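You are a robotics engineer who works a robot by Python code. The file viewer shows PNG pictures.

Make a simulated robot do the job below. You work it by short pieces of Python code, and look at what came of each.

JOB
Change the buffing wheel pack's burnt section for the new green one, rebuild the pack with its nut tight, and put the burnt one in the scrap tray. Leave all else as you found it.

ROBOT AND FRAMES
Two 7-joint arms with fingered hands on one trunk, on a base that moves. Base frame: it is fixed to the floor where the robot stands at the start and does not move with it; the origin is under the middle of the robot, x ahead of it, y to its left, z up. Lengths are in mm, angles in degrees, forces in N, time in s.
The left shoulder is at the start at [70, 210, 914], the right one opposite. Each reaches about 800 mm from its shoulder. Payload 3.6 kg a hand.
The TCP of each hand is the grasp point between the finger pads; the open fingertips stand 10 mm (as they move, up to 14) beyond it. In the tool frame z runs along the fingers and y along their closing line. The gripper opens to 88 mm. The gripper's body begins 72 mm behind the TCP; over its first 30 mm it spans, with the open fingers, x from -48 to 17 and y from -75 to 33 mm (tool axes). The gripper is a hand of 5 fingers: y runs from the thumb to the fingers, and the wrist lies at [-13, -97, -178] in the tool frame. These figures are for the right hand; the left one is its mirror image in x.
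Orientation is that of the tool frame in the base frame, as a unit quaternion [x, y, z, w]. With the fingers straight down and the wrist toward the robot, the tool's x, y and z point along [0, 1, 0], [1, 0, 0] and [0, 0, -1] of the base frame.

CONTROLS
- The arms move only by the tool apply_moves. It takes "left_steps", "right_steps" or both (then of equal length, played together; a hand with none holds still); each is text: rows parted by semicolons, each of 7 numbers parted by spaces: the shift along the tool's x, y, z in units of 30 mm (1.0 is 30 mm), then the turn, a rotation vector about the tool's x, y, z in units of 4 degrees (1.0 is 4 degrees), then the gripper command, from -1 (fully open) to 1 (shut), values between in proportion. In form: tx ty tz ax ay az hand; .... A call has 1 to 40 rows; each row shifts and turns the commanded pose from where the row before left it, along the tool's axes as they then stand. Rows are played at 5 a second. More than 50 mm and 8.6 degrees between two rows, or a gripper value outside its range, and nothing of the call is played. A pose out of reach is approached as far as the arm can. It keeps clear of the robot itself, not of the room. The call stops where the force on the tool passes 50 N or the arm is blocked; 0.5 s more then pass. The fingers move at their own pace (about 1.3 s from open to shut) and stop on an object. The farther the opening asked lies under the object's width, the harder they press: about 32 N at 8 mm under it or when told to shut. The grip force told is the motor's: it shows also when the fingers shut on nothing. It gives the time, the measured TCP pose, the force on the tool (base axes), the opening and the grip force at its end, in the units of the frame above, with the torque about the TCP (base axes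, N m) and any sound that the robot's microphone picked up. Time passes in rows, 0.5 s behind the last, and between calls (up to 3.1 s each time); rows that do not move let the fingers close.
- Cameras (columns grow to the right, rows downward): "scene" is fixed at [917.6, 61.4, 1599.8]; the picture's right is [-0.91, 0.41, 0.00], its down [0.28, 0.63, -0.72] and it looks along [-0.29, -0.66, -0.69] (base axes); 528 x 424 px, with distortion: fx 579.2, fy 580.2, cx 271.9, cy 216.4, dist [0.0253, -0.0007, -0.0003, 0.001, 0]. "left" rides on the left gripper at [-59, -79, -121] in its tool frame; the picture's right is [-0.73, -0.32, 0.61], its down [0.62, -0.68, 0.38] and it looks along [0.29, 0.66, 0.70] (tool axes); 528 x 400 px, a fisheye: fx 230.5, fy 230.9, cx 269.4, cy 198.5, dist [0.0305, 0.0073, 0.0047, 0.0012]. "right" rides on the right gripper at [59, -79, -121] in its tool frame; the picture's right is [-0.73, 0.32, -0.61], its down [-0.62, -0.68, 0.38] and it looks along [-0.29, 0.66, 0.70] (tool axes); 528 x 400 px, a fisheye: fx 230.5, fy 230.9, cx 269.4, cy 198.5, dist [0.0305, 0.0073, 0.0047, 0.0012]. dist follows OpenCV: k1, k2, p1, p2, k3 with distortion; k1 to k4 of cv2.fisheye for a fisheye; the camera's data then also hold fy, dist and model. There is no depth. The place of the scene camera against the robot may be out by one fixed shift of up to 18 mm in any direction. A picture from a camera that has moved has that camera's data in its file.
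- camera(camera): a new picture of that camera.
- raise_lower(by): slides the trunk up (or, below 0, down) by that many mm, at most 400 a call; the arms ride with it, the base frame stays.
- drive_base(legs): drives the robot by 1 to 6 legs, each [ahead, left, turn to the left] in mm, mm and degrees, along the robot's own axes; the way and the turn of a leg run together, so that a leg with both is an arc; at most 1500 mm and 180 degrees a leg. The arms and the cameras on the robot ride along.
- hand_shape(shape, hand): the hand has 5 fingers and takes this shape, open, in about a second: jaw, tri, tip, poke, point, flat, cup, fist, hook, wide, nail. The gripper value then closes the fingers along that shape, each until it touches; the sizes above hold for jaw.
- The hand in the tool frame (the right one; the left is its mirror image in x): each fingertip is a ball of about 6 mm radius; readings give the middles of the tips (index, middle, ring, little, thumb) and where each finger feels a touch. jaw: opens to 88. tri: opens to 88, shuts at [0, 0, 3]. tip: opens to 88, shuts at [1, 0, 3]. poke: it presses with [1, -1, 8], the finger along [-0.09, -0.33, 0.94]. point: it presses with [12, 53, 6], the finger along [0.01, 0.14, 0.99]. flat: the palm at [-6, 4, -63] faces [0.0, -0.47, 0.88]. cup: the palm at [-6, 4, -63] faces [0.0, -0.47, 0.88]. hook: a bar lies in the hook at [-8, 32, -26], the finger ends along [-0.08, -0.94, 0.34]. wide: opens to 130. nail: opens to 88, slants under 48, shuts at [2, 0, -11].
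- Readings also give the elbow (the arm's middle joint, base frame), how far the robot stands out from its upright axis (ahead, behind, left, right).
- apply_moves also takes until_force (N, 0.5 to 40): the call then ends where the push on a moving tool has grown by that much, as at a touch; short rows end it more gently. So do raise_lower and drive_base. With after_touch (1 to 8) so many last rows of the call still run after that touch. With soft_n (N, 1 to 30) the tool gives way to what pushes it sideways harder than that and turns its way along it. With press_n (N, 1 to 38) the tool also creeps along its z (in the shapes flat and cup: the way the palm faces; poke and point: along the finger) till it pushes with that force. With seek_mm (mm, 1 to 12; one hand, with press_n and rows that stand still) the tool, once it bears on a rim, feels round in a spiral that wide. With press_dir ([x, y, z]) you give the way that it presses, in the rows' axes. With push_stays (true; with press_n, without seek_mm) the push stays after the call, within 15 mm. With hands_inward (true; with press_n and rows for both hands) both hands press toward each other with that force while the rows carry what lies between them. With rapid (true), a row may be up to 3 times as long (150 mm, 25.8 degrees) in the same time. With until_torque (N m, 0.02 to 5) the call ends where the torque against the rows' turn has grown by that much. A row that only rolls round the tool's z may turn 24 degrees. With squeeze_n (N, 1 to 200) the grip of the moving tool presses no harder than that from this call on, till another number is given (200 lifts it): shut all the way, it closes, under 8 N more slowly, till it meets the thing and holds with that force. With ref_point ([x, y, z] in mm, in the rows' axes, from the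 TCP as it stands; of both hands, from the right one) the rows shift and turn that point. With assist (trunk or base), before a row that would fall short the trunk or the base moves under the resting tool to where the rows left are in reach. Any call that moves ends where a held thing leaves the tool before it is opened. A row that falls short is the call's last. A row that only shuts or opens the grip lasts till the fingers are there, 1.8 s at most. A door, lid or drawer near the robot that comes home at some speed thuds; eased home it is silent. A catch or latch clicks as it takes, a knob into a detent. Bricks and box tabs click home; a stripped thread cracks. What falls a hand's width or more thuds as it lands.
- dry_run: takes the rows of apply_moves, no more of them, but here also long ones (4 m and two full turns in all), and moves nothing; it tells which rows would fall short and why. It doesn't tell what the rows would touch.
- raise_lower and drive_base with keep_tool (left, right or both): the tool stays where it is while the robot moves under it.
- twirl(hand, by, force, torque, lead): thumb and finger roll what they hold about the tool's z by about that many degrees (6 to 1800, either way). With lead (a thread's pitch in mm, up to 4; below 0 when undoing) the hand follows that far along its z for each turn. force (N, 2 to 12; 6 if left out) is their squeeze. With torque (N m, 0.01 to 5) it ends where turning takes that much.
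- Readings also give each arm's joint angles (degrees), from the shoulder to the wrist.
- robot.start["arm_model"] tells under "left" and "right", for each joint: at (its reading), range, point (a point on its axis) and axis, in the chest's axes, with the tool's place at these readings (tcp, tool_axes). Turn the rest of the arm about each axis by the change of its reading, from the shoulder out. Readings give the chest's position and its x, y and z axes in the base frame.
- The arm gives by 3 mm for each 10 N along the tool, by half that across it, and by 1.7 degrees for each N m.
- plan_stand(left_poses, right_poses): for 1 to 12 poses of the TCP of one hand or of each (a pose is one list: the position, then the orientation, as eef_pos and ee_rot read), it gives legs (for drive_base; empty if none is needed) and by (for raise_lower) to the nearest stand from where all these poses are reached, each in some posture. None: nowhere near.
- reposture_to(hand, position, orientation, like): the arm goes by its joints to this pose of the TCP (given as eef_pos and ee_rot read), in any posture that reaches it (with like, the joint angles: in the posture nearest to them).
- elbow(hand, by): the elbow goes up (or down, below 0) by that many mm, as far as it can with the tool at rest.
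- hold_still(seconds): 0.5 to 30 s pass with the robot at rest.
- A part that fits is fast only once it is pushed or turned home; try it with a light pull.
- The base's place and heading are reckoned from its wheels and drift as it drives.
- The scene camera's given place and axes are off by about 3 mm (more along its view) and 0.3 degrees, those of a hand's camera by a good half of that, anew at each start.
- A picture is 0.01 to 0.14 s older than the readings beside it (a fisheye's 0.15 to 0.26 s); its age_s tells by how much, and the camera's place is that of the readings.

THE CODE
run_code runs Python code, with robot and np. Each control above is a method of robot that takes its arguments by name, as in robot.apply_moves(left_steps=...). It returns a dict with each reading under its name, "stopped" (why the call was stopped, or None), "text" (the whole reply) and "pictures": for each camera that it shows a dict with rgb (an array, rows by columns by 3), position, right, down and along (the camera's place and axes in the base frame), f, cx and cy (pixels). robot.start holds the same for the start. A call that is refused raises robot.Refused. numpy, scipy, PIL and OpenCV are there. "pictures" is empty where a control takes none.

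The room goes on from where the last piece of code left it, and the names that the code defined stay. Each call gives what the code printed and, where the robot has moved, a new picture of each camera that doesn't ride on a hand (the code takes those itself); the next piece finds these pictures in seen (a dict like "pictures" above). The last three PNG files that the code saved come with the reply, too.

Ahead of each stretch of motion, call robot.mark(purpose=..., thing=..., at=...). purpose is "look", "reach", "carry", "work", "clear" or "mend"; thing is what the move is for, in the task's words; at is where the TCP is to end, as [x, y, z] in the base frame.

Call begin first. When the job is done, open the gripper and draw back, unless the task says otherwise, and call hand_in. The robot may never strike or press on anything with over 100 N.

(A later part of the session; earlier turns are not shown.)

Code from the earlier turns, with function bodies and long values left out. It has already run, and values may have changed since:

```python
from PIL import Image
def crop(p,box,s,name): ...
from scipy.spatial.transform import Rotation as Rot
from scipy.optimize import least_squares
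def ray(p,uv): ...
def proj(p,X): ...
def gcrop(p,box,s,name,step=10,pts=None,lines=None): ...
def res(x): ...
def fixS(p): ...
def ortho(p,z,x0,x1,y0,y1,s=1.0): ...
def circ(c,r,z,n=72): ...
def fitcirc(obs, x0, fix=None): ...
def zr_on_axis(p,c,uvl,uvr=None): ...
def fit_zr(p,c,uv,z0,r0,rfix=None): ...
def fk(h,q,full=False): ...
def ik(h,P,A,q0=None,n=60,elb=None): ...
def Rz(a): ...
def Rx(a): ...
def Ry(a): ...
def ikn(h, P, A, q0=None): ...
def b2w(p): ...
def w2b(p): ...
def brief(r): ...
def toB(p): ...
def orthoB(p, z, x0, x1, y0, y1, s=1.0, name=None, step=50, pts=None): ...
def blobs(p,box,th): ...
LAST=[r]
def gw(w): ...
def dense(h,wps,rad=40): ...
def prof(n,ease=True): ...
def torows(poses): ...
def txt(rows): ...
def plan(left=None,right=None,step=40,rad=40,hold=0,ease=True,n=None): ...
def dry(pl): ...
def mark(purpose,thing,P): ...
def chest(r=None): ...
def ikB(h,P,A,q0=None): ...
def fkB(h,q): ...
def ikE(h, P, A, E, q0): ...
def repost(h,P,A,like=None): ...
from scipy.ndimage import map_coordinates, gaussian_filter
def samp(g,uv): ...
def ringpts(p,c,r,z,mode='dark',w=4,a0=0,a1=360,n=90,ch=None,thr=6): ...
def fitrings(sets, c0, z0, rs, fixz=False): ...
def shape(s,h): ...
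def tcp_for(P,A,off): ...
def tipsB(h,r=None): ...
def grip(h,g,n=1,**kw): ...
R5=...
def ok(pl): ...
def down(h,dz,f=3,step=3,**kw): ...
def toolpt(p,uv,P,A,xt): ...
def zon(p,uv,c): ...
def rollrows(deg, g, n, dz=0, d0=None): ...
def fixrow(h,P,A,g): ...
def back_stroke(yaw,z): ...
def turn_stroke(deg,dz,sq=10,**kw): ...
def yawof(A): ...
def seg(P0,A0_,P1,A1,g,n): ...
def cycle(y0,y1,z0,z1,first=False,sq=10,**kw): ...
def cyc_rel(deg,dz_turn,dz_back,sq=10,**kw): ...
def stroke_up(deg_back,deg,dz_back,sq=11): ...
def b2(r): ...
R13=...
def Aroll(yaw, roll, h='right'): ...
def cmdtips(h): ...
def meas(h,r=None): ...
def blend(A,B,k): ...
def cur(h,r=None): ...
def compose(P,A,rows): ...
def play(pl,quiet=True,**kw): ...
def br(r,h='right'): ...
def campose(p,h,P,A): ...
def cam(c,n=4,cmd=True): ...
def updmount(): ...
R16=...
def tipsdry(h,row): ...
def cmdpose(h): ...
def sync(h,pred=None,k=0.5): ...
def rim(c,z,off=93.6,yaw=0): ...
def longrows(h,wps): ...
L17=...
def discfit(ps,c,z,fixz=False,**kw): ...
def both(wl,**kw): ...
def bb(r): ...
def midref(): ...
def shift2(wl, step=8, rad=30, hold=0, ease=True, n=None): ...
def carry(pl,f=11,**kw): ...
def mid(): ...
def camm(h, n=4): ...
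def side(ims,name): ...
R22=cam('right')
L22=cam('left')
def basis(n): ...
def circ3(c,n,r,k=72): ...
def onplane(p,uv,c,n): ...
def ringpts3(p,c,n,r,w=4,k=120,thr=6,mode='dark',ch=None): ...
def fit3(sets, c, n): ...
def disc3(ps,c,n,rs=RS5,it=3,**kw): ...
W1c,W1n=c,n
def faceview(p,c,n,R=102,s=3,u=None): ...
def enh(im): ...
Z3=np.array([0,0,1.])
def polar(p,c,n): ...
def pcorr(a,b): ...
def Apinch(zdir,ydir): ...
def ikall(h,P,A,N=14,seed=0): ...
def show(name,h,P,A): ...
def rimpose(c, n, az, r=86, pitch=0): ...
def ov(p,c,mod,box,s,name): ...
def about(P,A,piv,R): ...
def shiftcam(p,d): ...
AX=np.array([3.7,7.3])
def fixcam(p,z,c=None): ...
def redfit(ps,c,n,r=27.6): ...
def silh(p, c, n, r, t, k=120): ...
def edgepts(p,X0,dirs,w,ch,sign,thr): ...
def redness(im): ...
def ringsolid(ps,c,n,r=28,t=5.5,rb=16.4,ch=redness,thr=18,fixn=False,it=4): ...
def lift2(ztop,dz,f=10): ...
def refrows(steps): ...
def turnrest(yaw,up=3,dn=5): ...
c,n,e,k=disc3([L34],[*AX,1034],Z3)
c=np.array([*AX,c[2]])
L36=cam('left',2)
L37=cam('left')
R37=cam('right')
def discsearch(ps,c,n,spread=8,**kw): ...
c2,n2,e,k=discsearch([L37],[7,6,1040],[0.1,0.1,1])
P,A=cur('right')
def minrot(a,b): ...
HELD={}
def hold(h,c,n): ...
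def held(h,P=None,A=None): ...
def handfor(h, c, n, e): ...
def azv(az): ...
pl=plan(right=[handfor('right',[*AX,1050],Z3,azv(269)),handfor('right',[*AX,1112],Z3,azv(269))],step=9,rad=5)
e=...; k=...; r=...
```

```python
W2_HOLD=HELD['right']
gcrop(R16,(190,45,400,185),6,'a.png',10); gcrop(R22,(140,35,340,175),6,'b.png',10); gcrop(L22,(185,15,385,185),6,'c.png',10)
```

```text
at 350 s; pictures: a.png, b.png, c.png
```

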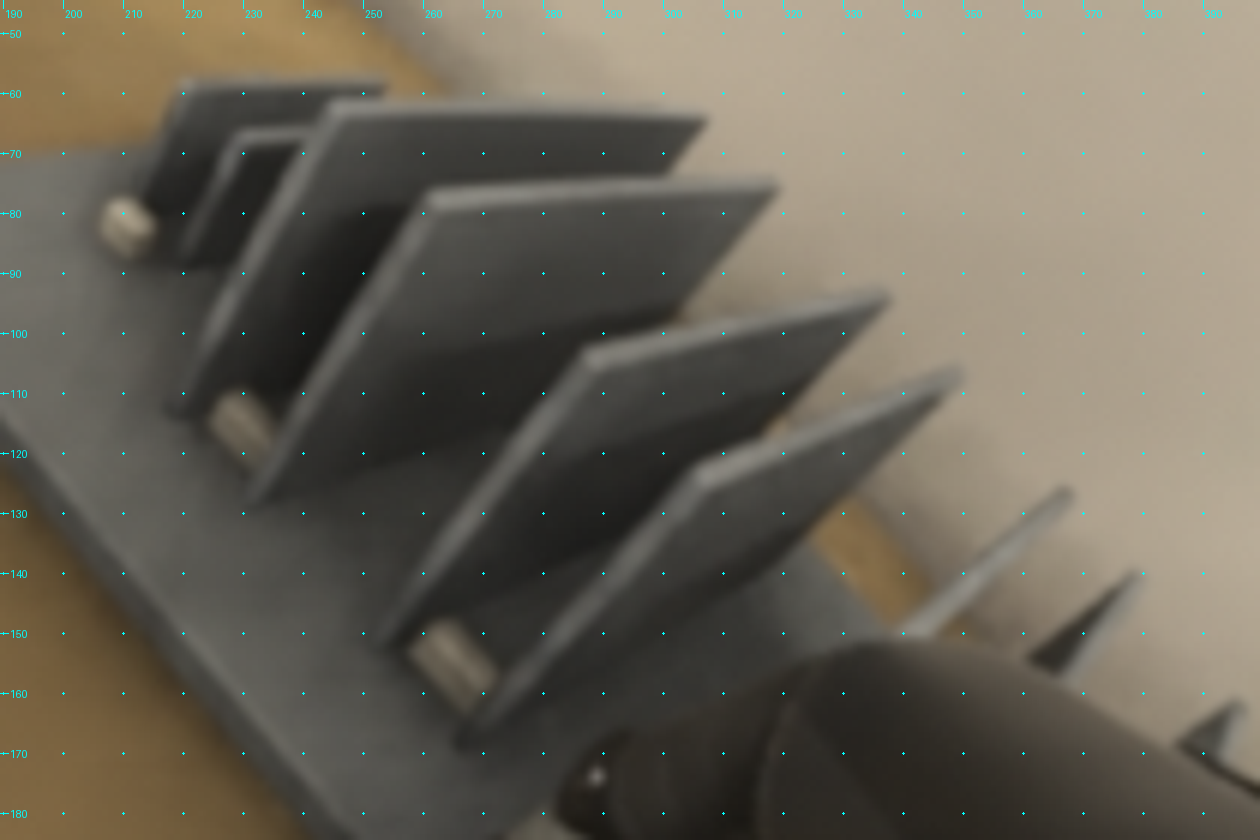

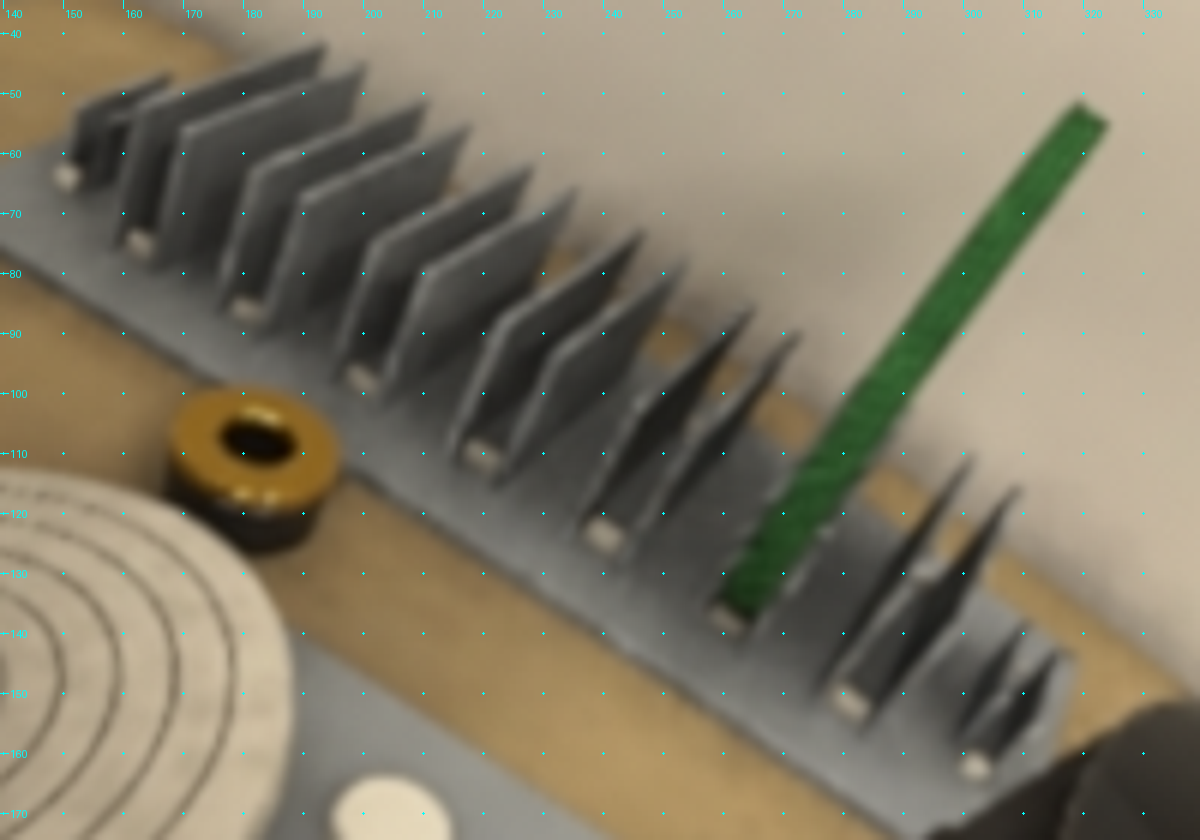

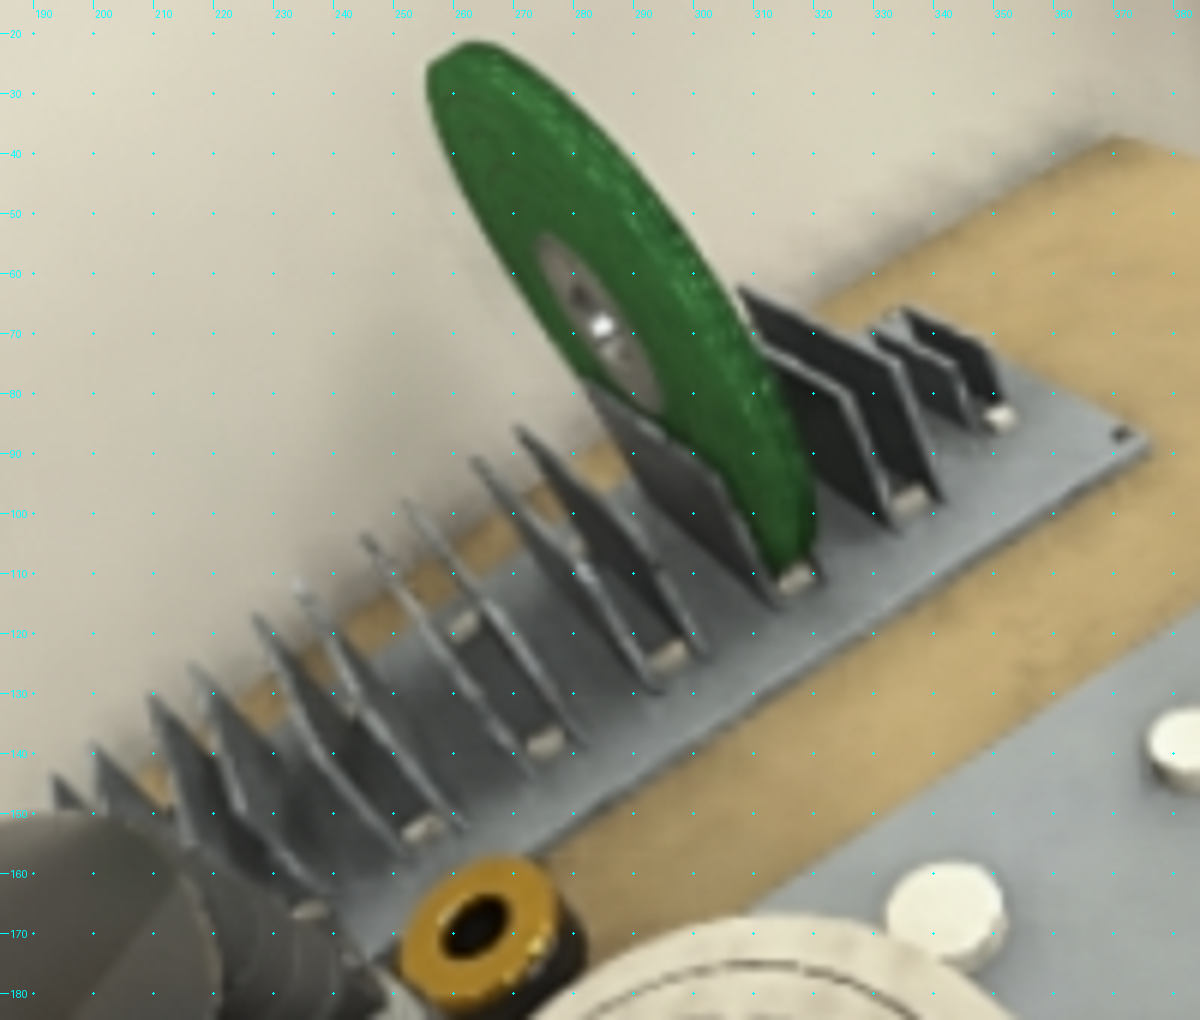

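```python
ob=[(R16,1,[(0,1,306.5,64.5),(0,-1,318.5,75.5),(1,1,337,94),(1,-1,349,107),(2,1,367.5,126.5),(2,-1,379,140.5),(3,1,396,162.5)]),(R16,0,[(0,1,245.5,62.3),(0,-1,262,77.8),(1,1,288,104),(1,-1,307,123.5)]),
(R22,1,[(0,1,193.5,42),(0,-1,200.3,45),(1,1,210.3,51.5),(1,-1,217.5,55.3),(2,1,228,62),(2,-1,235.3,65.8),(3,1,246.5,73),(3,-1,254,78),(4,1,265,86),(4,-1,273,89.7),(6,1,301,111),(6,-1,309,115.5)]),
(R22,0,[(0,1,162.5,52),(0,-1,170,56),(1,1,181.5,63),(1,-1,190,67.7),(2,1,202,74.5),(2,-1,210.3,80),(3,1,223,87.5),(3,-1,232,93)]),
(L22,1,[(0,1,193.5,143.7),(0,-1,200,138),(1,1,209.5,130.3),(1,-1,216.5,125),(2,1,227,117),(2,-1,234.5,111),(3,1,245,103.5),(3,-1,252.3,98),(4,1,263.3,90.5),(4,-1,270.7,85.3),(6,-1,307.7,62.3)]),(L22,0,[(5,1,304.5,93.5),(6,1,325.3,80),(6,-1,333.5,75.3)])]
def finpt(x,k,sd,far): 
    return np.array([x[0],x[1],x[2]])+Rz(x[6])@[(far-.5)*x[5],-(k-3)*x[3]+sd*x[4]/2,0]
def f(x): return np.concatenate([proj(p,finpt(x,k,sd,far))-(u,v) for p,far,L in ob for k,sd,u,v in L])
s=least_squares(f,[271,-237,860,52,21,90,0]); RK=s.x; print(RK,np.std(s.fun))
print([finpt(RK,k,0,.5).round(1) for k in range(7)])
# green section: silhouettes
def greenness(im): 
    im=gaussian_filter(im,(0.4,0.4,0)); return 100*(im[...,1]-im[...,0])/(im[...,0]+im[...,1]+25)
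def solidfit(ps,c,n,r=100,t=13,ch=greenness,thr=12,it=4,fitt=False):
    # c: centre of the mid-plane
    c=np.array(c,float); n=np.array(n,float)
    for i in range(it):
        sets=[]
        for p in ps:
            u,v,n=basis(n); a=np.linspace(0,2*np.pi,120,endpoint=False)[:,None]; e=np.cos(a)*u+np.sin(a)*v
            sg=np.sign((p['position']-c)@n); near=((p['position']-(c+r*e))*e).sum(1)>0; dz=np.where(near,-sg,sg)*t/2
            X=c+r*e+dz[:,None]*n; d=X-p['position']; d/=np.linalg.norm(d,axis=1)[:,None]; tang=np.cross(n,e); o=np.cross(d,tang); o/=np.linalg.norm(o,axis=1)[:,None]; o*=np.sign((o*(X-c)).sum(1))[:,None]
            for j,uv in edgepts(p,X,o,9 if i==0 else 5,ch,1,thr): sets.append((p['position'],ray(p,uv),e[j],dz[j]/t,o[j]))
        O,Dd,E,DZ,Oo=[np.array([s_[q] for s_ in sets]) for q in range(5)]; u,v,n=basis(n)
        def f(x):
            R=Rot.from_rotvec((x[3]*u+x[4]*v)/100).as_matrix(); tt=x[5] if fitt else t
            X=x[:3]+(r*E+DZ[:,None]*tt*n)@R.T; w=X-O; w=w-Dd*(w*Dd).sum(1)[:,None]; return np.r_[(w*Oo).sum(1),0.01*(x[5]-t)]
        s=least_squares(f,[*c,0,0,t],loss='cauchy',f_scale=0.7); c=s.x[:3]; n=Rot.from_rotvec((s.x[3]*u+s.x[4]*v)/100).apply(n)
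        if fitt: t=s.x[5]
    return c,n,t,np.median(abs(s.fun)).round(2),len(sets)
print(solidfit([R22,L22,R13,R5,L17],[271,-341,908],[0,1,0],fitt=True))
```

```text
[ 264.28 -241.11  867.24   50.07   19.94  107.19    0.26] 0.7759129470117709
[array([263.6, -90.9, 867.2]), array([ 263.8, -141. ,  867.2]), array([ 264.1, -191. ,  867.2]), array([ 264.3, -241.1,  867.2]), array([ 264.5, -291.2,  867.2]), array([ 264.7, -341.2,  867.2]), array([ 265. , -391.3,  867.2])]
(array([ 262.3 , -341.53,  908.73]), array([-0.  ,  1.  , -0.01]), np.float64(8.12985410018062), np.float64(0.57), 393)
at 350 s; pictures: none, as the robot has not moved
```

```python
YV=np.array([0,1.,0])
def ev(b): return np.array([-np.cos(np.radians(b)),0,np.sin(np.radians(b))])
def slotc(k,z): return np.array([*finpt(RK,k,0,.5)[:2],z])+[0,7,0]
for b in (30,45,55):
    for z in (985,908.5):
        show('beta %d z %d'%(b,z),'right',*handfor('right',slotc(3,z),YV,ev(b)))
for b in (35,45,55):
    Pe,Ae=handfor('right',slotc(3,985),YV,ev(b)); P,A=cur('right')
    Am=blend(A,Ae,0.5); Pm=np.array([170,-150,1100])-Am@HELD['right'][0]
    pl=plan(right=[(P+[25,-40,5],blend(A,Ae,0.08)),(Pm,Am),(Pe+[0,0,40],Ae),(Pe,Ae),handfor('right',slotc(3,908),YV,ev(b))],rad=50,step=26); print(b,len(pl['right']),ok(pl))
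```

```text
beta 30 z 985 [ 187. -241. 1029.]
     [ 22  -9 -19  82 -51 -62 128] 14 [-258. -293. 1060.]
     [ 21 -10 -18  82 128  62 -52] 13 [-260. -288. 1060.]
     [  91    8 -137   82 -147   77   29] 4 [ -87. -372. 1316.]
     [  91    9 -135   82   32  -77 -152] 4 [ -88. -376. 1313.]
beta 30 z 908 [ 187. -241.  953.]
     [ 21  -8 -21  69 123  55 -37] 15 [-259. -300. 1058.]
     [ 21  -9 -18  69 -58 -53 142] 14 [-262. -294. 1058.]
     [  78    5 -136   69 -154   74   30] 7 [ -97. -357. 1248.]
     [  75    9 -127   69   20  -76 -156] 5 [-103. -373. 1231.]
beta 45 z 985 [ 201. -241. 1048.]
     [  94   12 -127   78 -132   72    6] 9 [ -88. -388. 1333.]
     [ 31 -14 -12  78 -43 -75 111] 6 [-218. -269. 1092.]
     [ 31 -19  -7  78 133  72 -72] 4 [-224. -250. 1095.]
     [  98    8 -135   78   53  -67 -170] 2 [ -88. -372. 1353.]
beta 45 z 908 [ 201. -241.  971.]
     [ 29 -11 -16  68 -43 -67 123] 12 [-224. -287. 1082.]
     [  82    9 -126   68 -140   69    7] 12 [ -93. -374. 1270.]
     [ 28 -15  -9  68 132  64 -61] 8 [-230. -267. 1083.]
     [  85    7 -132   68   44  -66 -170] 2 [ -90. -363. 1283.]
beta 55 z 985 [ 213. -241. 1058.]
     [  94   11 -123   70 -120   71  -11] 10 [ -88. -383. 1337.]
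     [ 40 -19  -4  70 -44 -81 103] 0 [-187. -250. 1126.]
     [ 40 -23   2  70 131  78 -81] 0 [-192. -232. 1131.]
beta 55 z 908 [ 213. -241.  981.]
     [  83    8 -120   60 -128   67  -11] 14 [ -92. -369. 1275.]
     [ 38 -13 -11  60 -39 -74 114] 7 [-192. -275. 1111.]
     [ 37 -20   0  60 132  69 -71] 3 [-199. -248. 1116.]
DRY: right hand would fall short: row 22, 23, 24 (row 22: joint 6, 7 at its end (1 is at the shoulder); short by 6.0 mm and 4.0 degrees; another posture of the arm reaches the last pose; with assist the robot looks for a place from which the rows are in reach)
35 30 False
DRY: right hand would fall short: row 23 (row 23: joint 6, 7 at its end (1 is at the shoulder); short by 10.0 mm and 4.0 degrees; another posture of the arm reaches the last pose; with assist the robot looks for a place from which the rows are in reach)
45 29 False
55 28 True
at 350 s; pictures: scene
```

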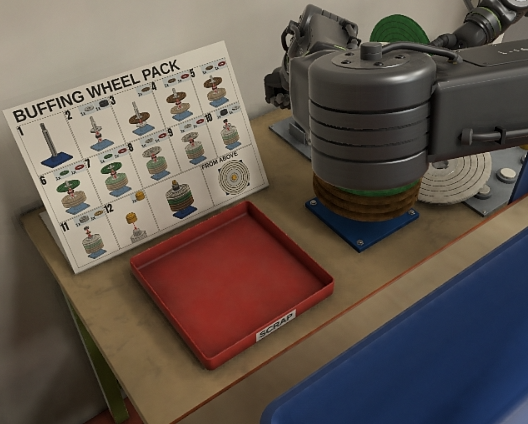

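```python
def rackpath(k,b,zend=985,mid=(170,-190,1100)):
    Pe,Ae=handfor('right',slotc(k,zend),YV,ev(b)); P,A=cur('right')
    Am=blend(A,Ae,0.5); Pm=np.array(mid,float)-Am@HELD['right'][0]
    return [(P+[20,-45,5],blend(A,Ae,0.08)),(Pm,Am),(Pe+[0,0,1125-zend],blend(A,Ae,0.95)),(Pe+[0,0,30],Ae),(Pe,Ae)]
def simik(h,wps,n=24):
    f,L=dense(h,wps,50); q=np.array(LAST[0][h+'_joint angles']); c,Rch=chest(); out=[]
    for s_ in np.linspace(0,L,n):
        P,A,_=f(s_); q,e,m,pts=ik(h,Rch.T@(P-c),Rch.T@A,q,n=16); out.append((q.round().astype(int),round(e),round(m),(c+Rch@pts[3]).round()))
    return out
for k in (4,6):
    for b in (35,45,55):
        w=rackpath(k,b,mid=(150,-220,1110) if k==4 else (130,-280,1110))+[handfor('right',slotc(k,908),YV,ev(b))]
        o=simik('right',w); print(k,b,'min margin',min(x[2] for x in o),'err',max(x[1] for x in o),o[-1],ok(plan(right=w,rad=50,step=30)))
```

```text
DRY: right hand would fall short: row 20, 22, 24 (row 20: joint 6, 7 at its end (1 is at the shoulder); short by 9.0 mm and 5.0 degrees; another posture of the arm reaches the last pose; with assist the robot looks for a place from which the rows are in reach)
4 35 min margin 0 err 51 (array([ 21,  -3, -17,  74, -45, -57, 131]), 0, 20, array([-257., -326., 1055.])) False
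4 45 min margin 0 err 19 (array([ 42,  16, -53,  73,  -9, -77, 144]), 0, 4, array([-181., -414., 1116.])) True
4 55 min margin 2 err 0 (array([ 64,  20, -83,  66,  24, -77, 152]), 0, 4, array([-124., -427., 1202.])) True
6 35 min margin 0 err 7 (array([ 19,   5,  -9,  79, -34, -51, 121]), 0, 28, array([-268., -376., 1050.])) True
6 45 min margin 2 err 0 (array([ 36,  26, -42,  77,  -7, -69, 136]), 0, 12, array([-210., -468., 1111.])) True
6 55 min margin 6 err 0 (array([ 60,  32, -76,  71,  23, -71, 145]), 0, 10, array([-153., -491., 1197.])) True
at 350 s; pictures: scene
```

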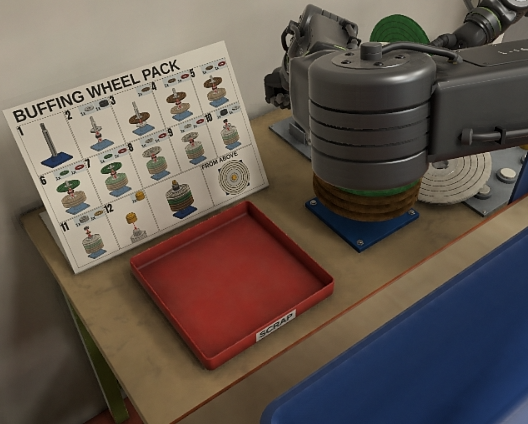

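```python
def dcyl(X,c,n,r,t):
    w=X-np.array(c,float); a=w@n; rad=np.linalg.norm(w-a[:,None]*n,axis=1); d=np.c_[rad-r,abs(a)-t/2]
    return np.linalg.norm(np.maximum(d,0),axis=1)+np.minimum(d.max(1),0)
def dbox(X,lo,hi):
    c=(np.array(lo)+hi)/2; d=abs(X-c)-(np.array(hi)-lo)/2; return np.linalg.norm(np.maximum(d,0),axis=1)+np.minimum(d.max(1),0)
OBS={'green':lambda X:dcyl(X,[263.5,-341.3,908.5],YV,100,14),'arbor':lambda X:dcyl(X,[*AX,1000],Z3,16,160),'pack':lambda X:dcyl(X,[*AX,885],Z3,100,160),
'wall':lambda X:392-X[:,0],'fins':lambda X:dbox(X,[210,-403,800],[318,-79,867]),'W1':lambda X:dcyl(X,W1c-7*W1n,W1n,100,14),'bench':lambda X:dbox(X,[-168,-637,700],[400,560,828]),
'sign':lambda X:dbox(X,[165,95,800],[380,530,1100])}
def handpts(h,w=14):
    s=1 if h=='right' else -1; o=w/2
    pts=[(x*s,y,z) for x in (12,-42) for y,z in ((o+12,8),(o+38,-30),(o+40,-55),(33,-80))]+[(x*s,y,z) for x in (-10,15) for y,z in ((-o-12,8),(-o-32,-35),(-57,-60),(-75,-100))]
    pts+=[(59*s+a,-79+b,-121+c_) for a in (-20,20) for b in (-20,20) for c_ in (-20,20)]+[(-13*s+a,-97+b,-178+c_) for a,b,c_ in ((50,0,0),(-50,0,0),(0,40,-30),(0,-40,30))]
    return np.array(pts,float)
def clearance(h,wps,rad=50,disc=True,skip=(),w=14,n=60):
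    f,L=dense(h,wps,rad); out={}
    for s_ in np.linspace(0,L,n):
        P,A,_=f(s_); sets={'hand':P+handpts(h,w)@A.T}
        if disc:
            c,nn=held(h,P,A); sets['disc']=np.vstack([circ3(c-dz*nn,nn,rr,36) for rr in (100,70,40) for dz in (0,14)])
        for k,X in sets.items():
            for o,g in OBS.items():
                if o in skip: continue
                d=g(X).min()
                if d<out.get((k,o),(1e9,))[0]: out[(k,o)]=(round(d),round(s_/L,2))
    return {k:v for k,v in out.items() if v[0]<45}
BETA=52
w=rackpath(6,BETA,zend=980,mid=(140,-265,1125)); print(clearance('right',w))
pl=plan(right=w,rad=50,step=26); print(len(pl['right']))
if ok(pl):
    mark('carry','white section',handfor('right',slotc(6,908.5),YV,ev(BETA))[0])
    w1=w[:-1]; pl=plan(right=w1,rad=50,step=26)
    r=play(pl); br(r); print(r['right_fingertips'])
    R39=cam('right'); L39=cam('left'); crop(R39,(0,0,528,400),2.2,'a.png'); crop(L39,(300,0,528,200),4,'b.png')
    print(held('right'),discsearch([R39],*held('right')),discsearch([L39],*held('right')))
```

```text
{('disc', 'green'): (12, np.float64(0.75)), ('disc', 'arbor'): (-8, np.float64(0.14)), ('disc', 'wall'): (27, np.float64(0.92)), ('disc', 'fins'): (13, np.float64(1.0))}
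29
t 355.9 right cmd [ 210.  -391.6 1079.9] meas [ 201.5 -400.4 1097.3] rot [-79.5   8.9  41.2] F [-13.9 -14.8  32.9] T [ 0.62 -0.46  0.18] w 7.0 gf 24.2 q [  94   40 -112   87   45  -70  161] elb [-141. -529. 1328.] touch [[11.4, 9.0, 4.4], [-8.0, 3.3, 2.1], [-21.0, -0.4, -2.4], None, [9.3, -5.6, 1.7]] heard None stop None
[[11.0, 12.2, 4.1], [-9.9, 7.4, 2.5], [-22.8, 4.4, -1.7], [-35.0, 4.1, -10.9], [10.2, -9.6, 1.6]]
(array([ 264.74, -384.38, 1009.94]), array([0., 1., 0.])) (array([ 270.84, -394.73, 1000.44]), array([-0.  ,  0.99,  0.15]), np.float64(0.625384938820936), 89) None
at 356 s; pictures: scene, a.png, b.png
```

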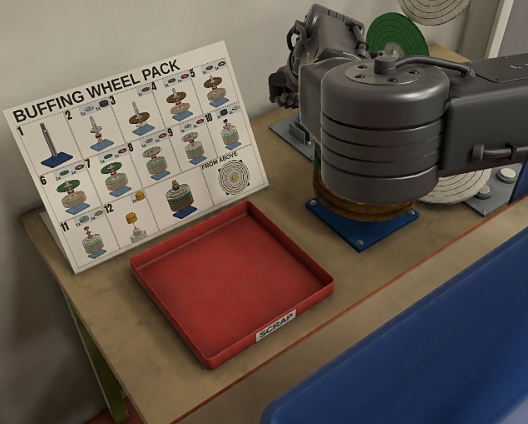

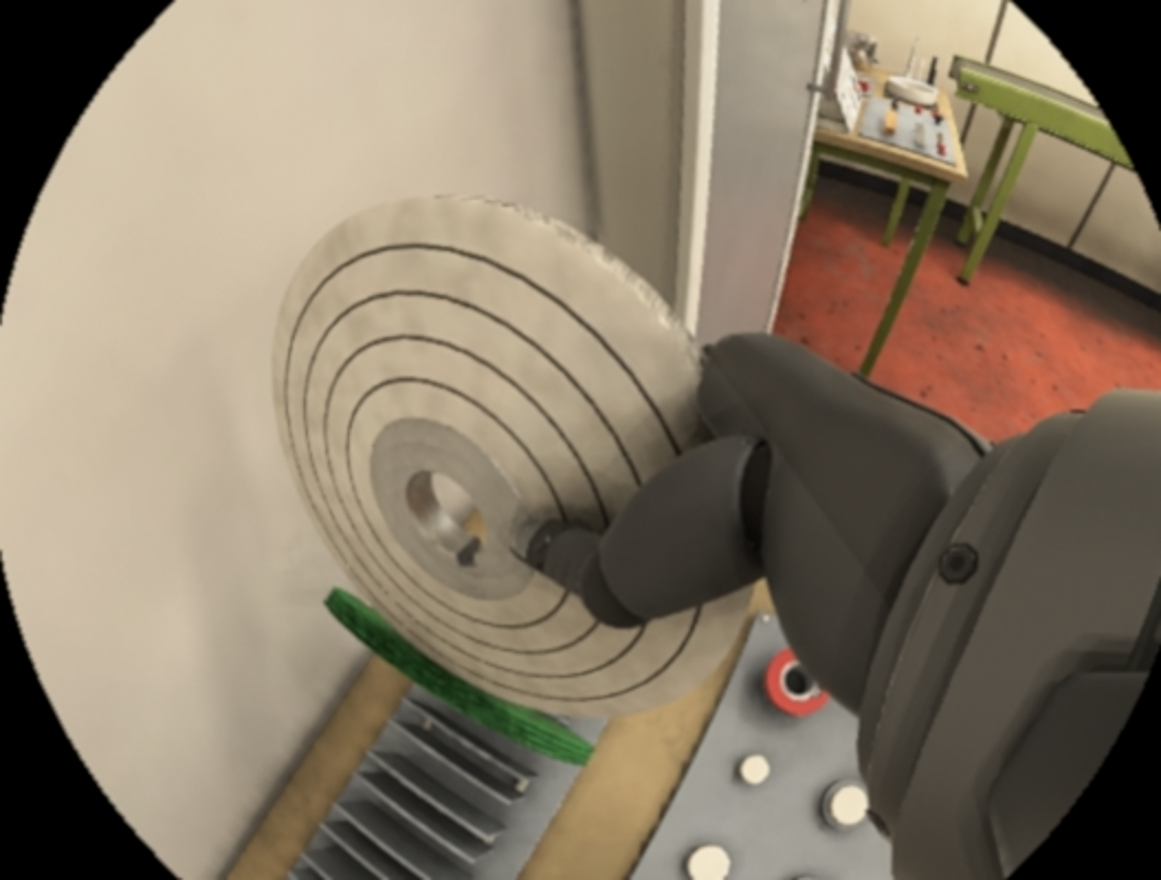

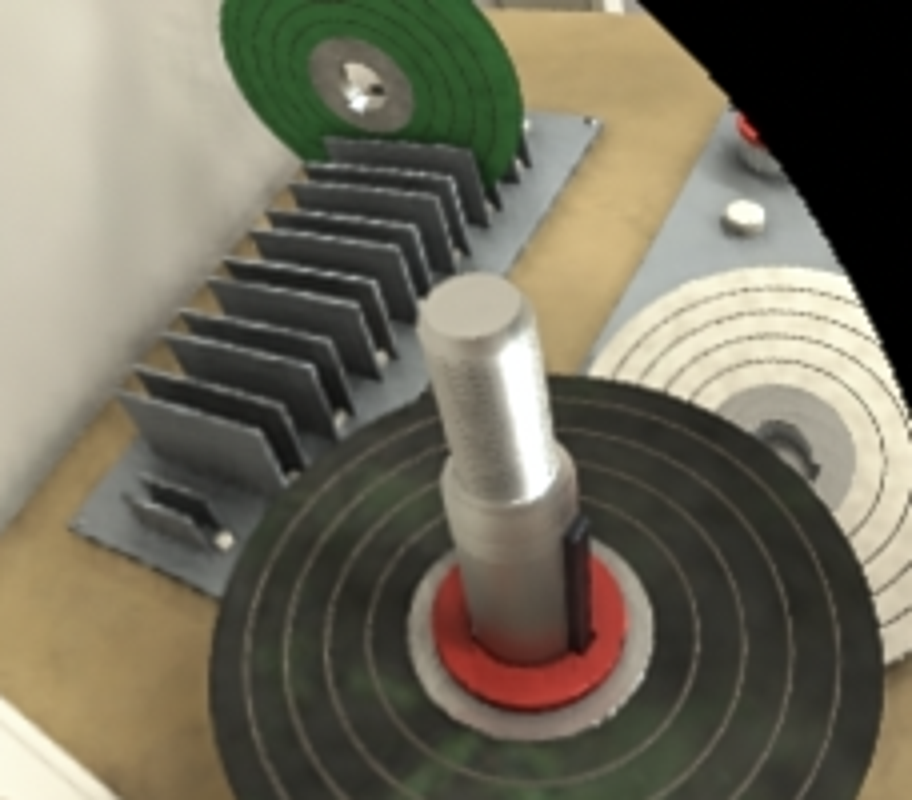

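```python
P,A=cur('right')
mark('mend','white section',[203,-399,1118])
r=play(plan(right=[([203,-399,1100],A),([203,-399,1118],A)],step=10,rad=5,hold=2)); br(r); print(r['right_fingertips'])
R40=cam('right'); L40=cam('left'); S40=cam('scene'); crop(R40,(0,0,528,400),2.2,'a.png'); crop(S40,(340,0,500,120),6,'b.png')
print(solidfit([R40,L40,S40],[263,-341,908],[0,1,0],t=8.1))
```

```text
t 358.5 right cmd [ 202.8 -398.9 1117.9] meas [ 203.1 -399.1 1118. ] rot [-79.4   7.9  39. ] F [-0.2  0.3 -1.6] T [0.01 0.07 0.01] w 6.1 gf 23.6 q [  97   41 -111   90   47  -73  158] elb [-146. -534. 1341.] touch [[11.2, 10.4, 4.0], [-9.4, 3.9, 2.4], [-21.5, -0.5, -1.7], None, [8.2, -6.1, 1.2]] heard None stop None
[[10.2, 11.8, 4.4], [-10.2, 7.5, 2.5], [-22.8, 5.7, -0.9], [-35.2, 5.3, -10.7], [9.5, -8.7, 0.6]]
(array([ 262.93, -340.2 ,  911.82]), array([ 0.  ,  1.  , -0.02]), 8.1, np.float64(0.41), 169)
at 359 s; pictures: scene, a.png, b.png
```

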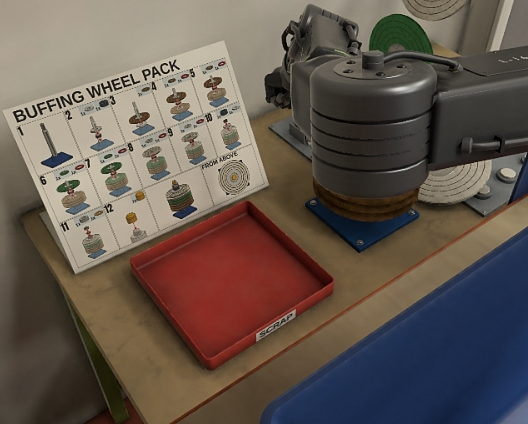

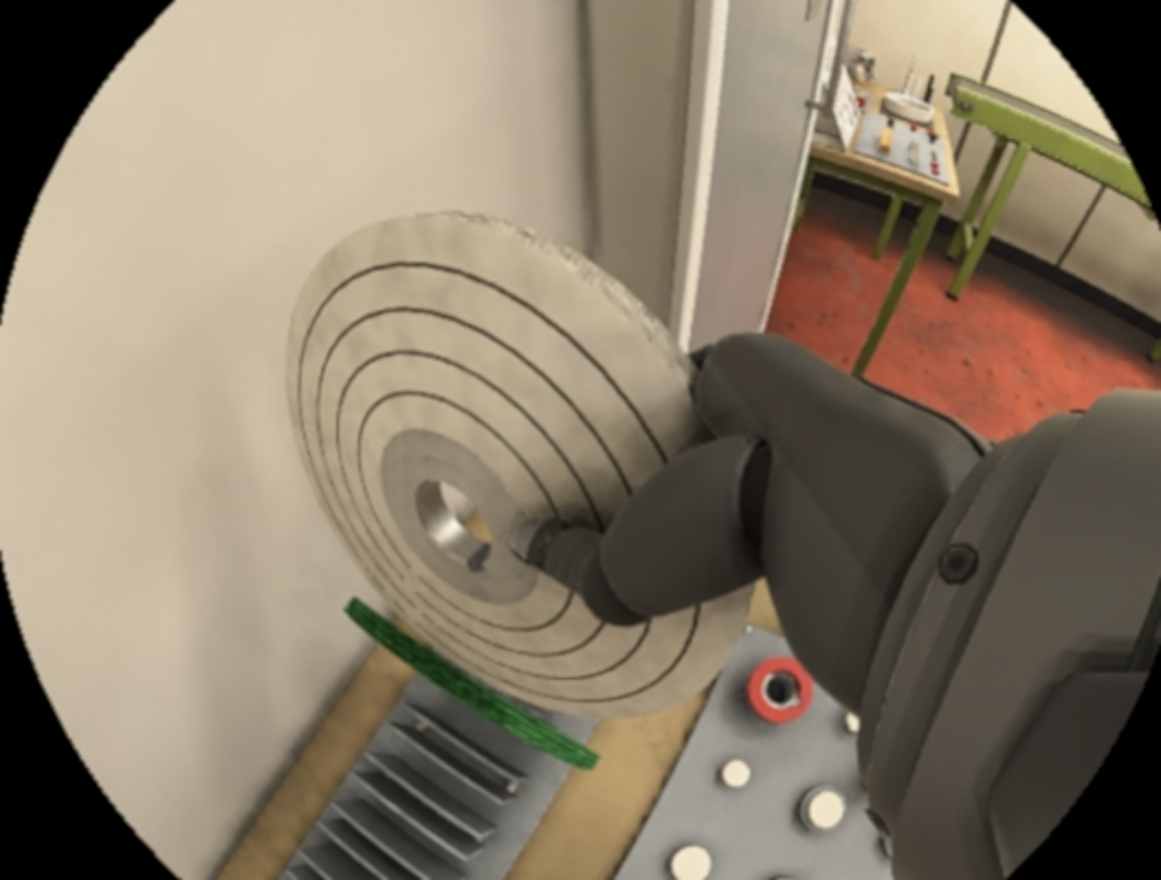

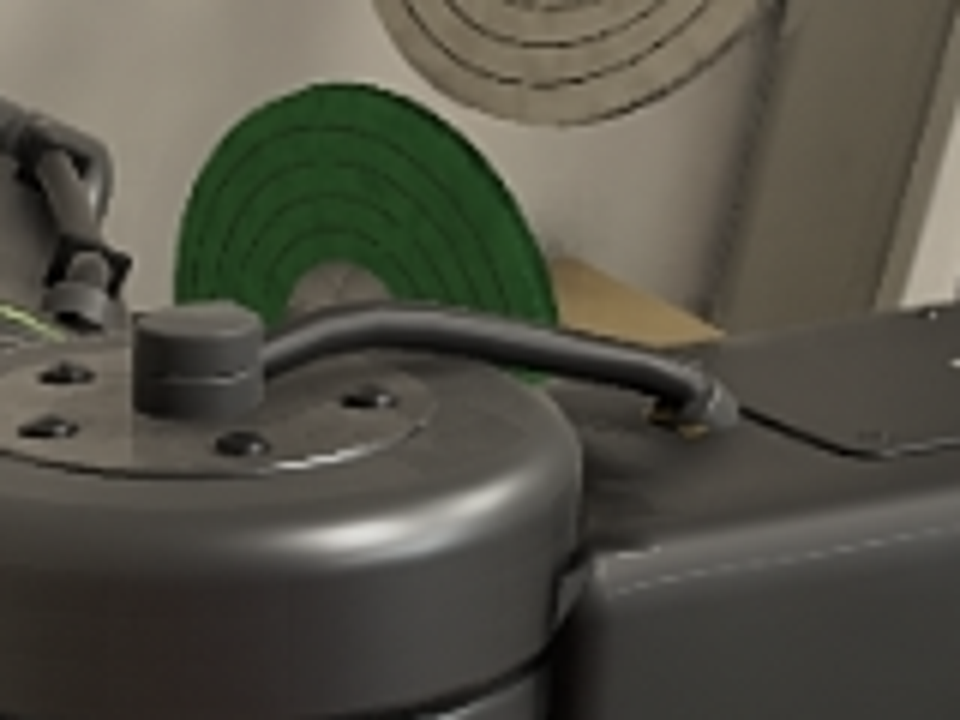

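```python
import inspect
Image.fromarray(R40['rgb']).resize((1056,800),Image.LANCZOS).save('a.png')
Image.fromarray(S40['rgb']).resize((1056,848),Image.LANCZOS).save('b.png')
Image.fromarray(L40['rgb']).resize((1056,800),Image.LANCZOS).save('c.png')
```

```text
at 359 s; pictures: a.png, b.png, c.png
```

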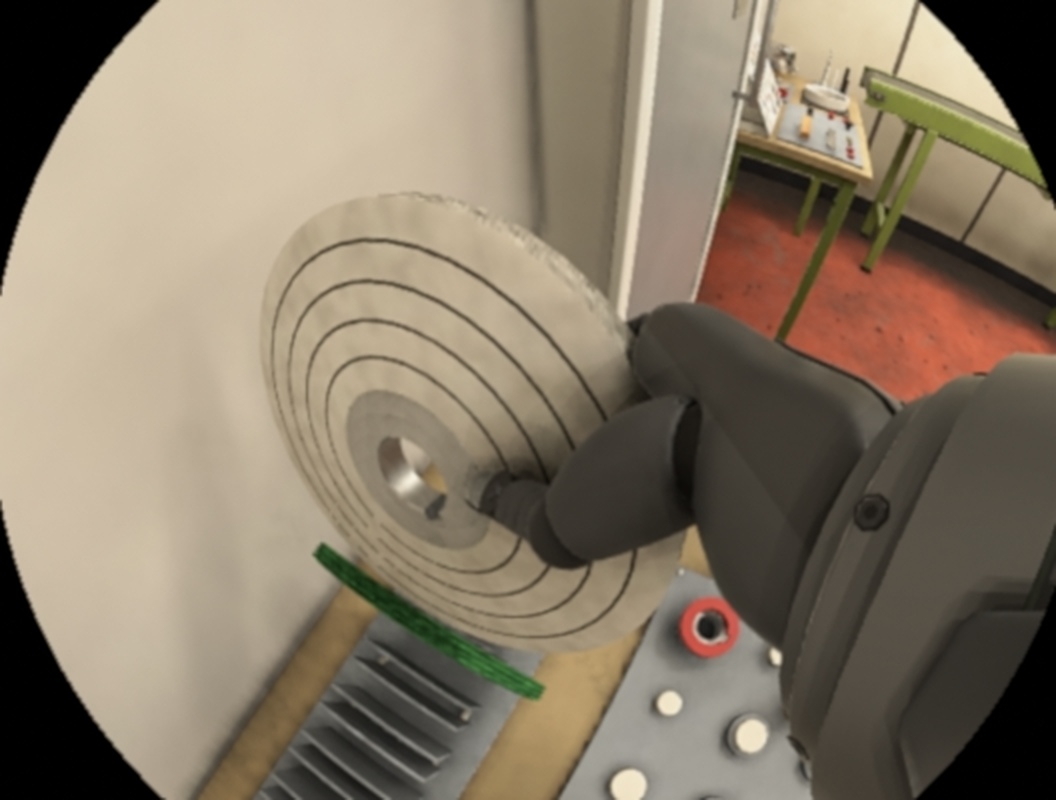

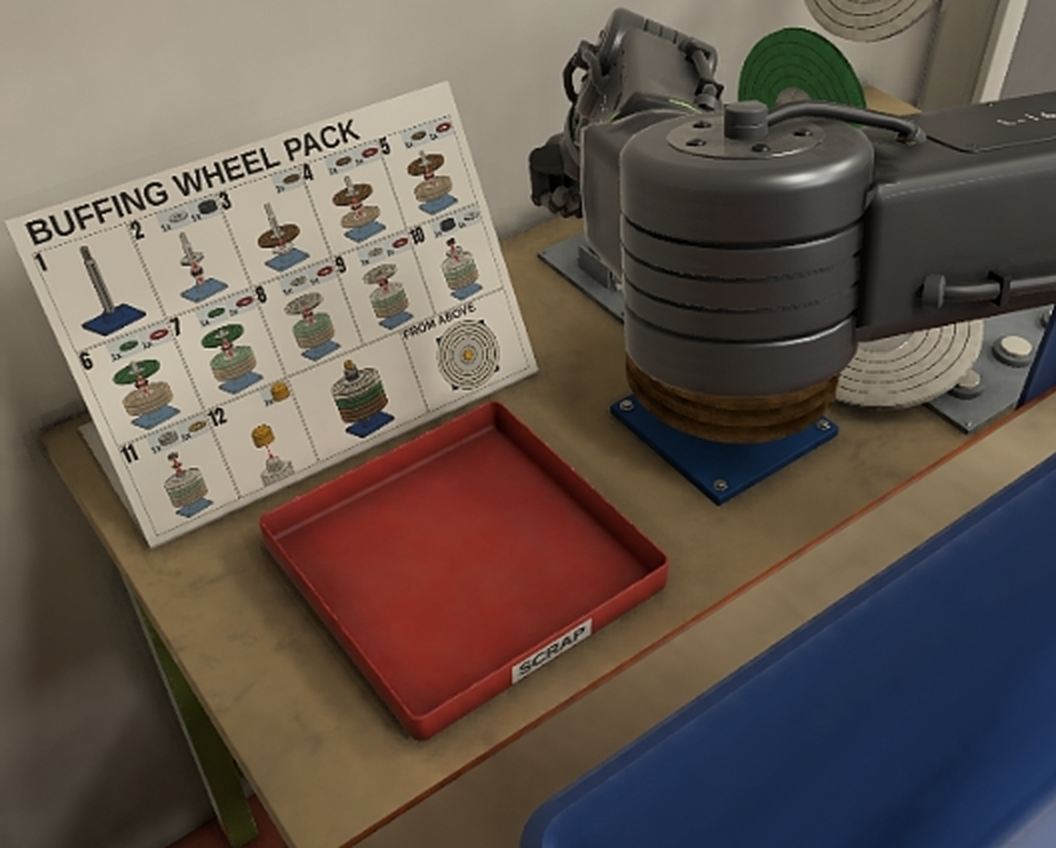

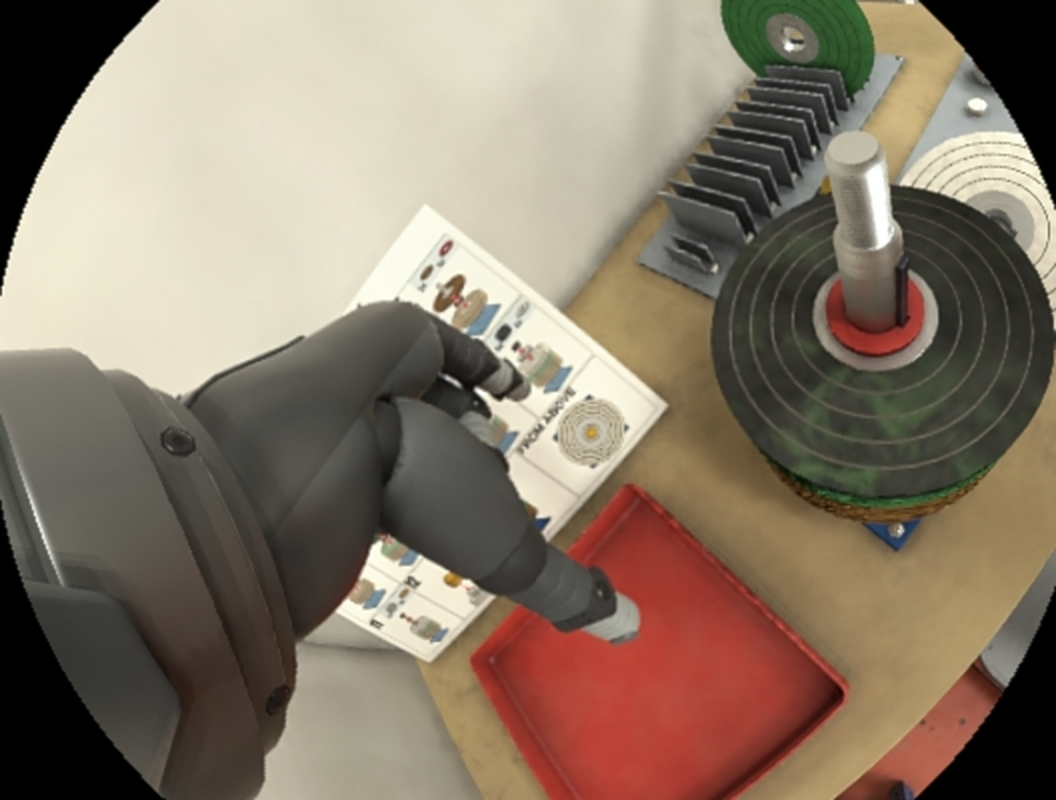

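```python
R40=cam('right'); S40=cam('scene')
br(LAST[0]); print(LAST[0]['right_fingertips'])
# initial guess from stitch-ring points
rings={87:[(372,240),(480,272),(560,352),(600,410),(272,360),(300,272),(620,590),(545,636),(480,622)],
       74:[(375,281),(470,313),(540,383),(572,445),(288,380),(310,305),(570,585),(515,615)],
       61:[(372,321),(450,345),(510,410),(545,470),(306,400),(325,340),(545,570),(490,596)],
       48:[(375,356),(440,378),(490,432),(326,420),(338,372),(470,573),(515,545)]}
sets=[(R40,r_,np.array(v)/2.) for r_,v in rings.items()]
P,A=cur('right')
c,n,e,k=fit3(sets,P+A@[0,0,45],A@[0,-1,0]); print(c,n,e,k)
c,n,e,k=disc3([R40],c,n); print(c.round(1),n.round(3),e,k,'tool',(A.T@(c-P)).round(1),(A.T@n).round(3))
c2,n2,e,k=disc3([R40,S40],c,n); print(c2.round(1),n2.round(3),e,k)
gcrop(R40,(100,70,380,360),3,'a.png',0,lines=[proj(R40,circ3(c,n,r_)) for r_ in (100,87,61,35,16)])
gcrop(S40,(340,0,500,80),6,'b.png',0,lines=[proj(S40,circ3(c,n,r_)) for r_ in (100,87,61)])
```

```text
t 358.5 right cmd [ 202.8 -398.9 1117.9] meas [ 203.1 -399.1 1118. ] rot [-79.4   7.9  39. ] F [-0.2  0.3 -1.6] T [0.01 0.07 0.01] w 6.1 gf 23.6 q [  97   41 -111   90   47  -73  158] elb [-146. -534. 1341.] touch [[11.2, 10.4, 4.0], [-9.4, 3.9, 2.4], [-21.5, -0.5, -1.7], None, [8.2, -6.1, 1.2]] heard None stop None
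[[10.2, 11.8, 4.4], [-10.2, 7.5, 2.5], [-22.8, 5.7, -0.9], [-35.2, 5.3, -10.7], [9.5, -8.7, 0.6]]
[ 246.01 -385.49 1105.89] [-0.01  0.91  0.42] 0.34410905755429155 32
[ 245.4 -385.1 1107. ] [0.   0.92 0.39] 0.1754250901018395 401 tool [27.1 -4.1 37. ] [ 0.29 -0.95 -0.09]
[ 245.4 -385.1 1107. ] [0.   0.92 0.39] 0.17563957391659102 418
at 359 s; pictures: a.png, b.png
```

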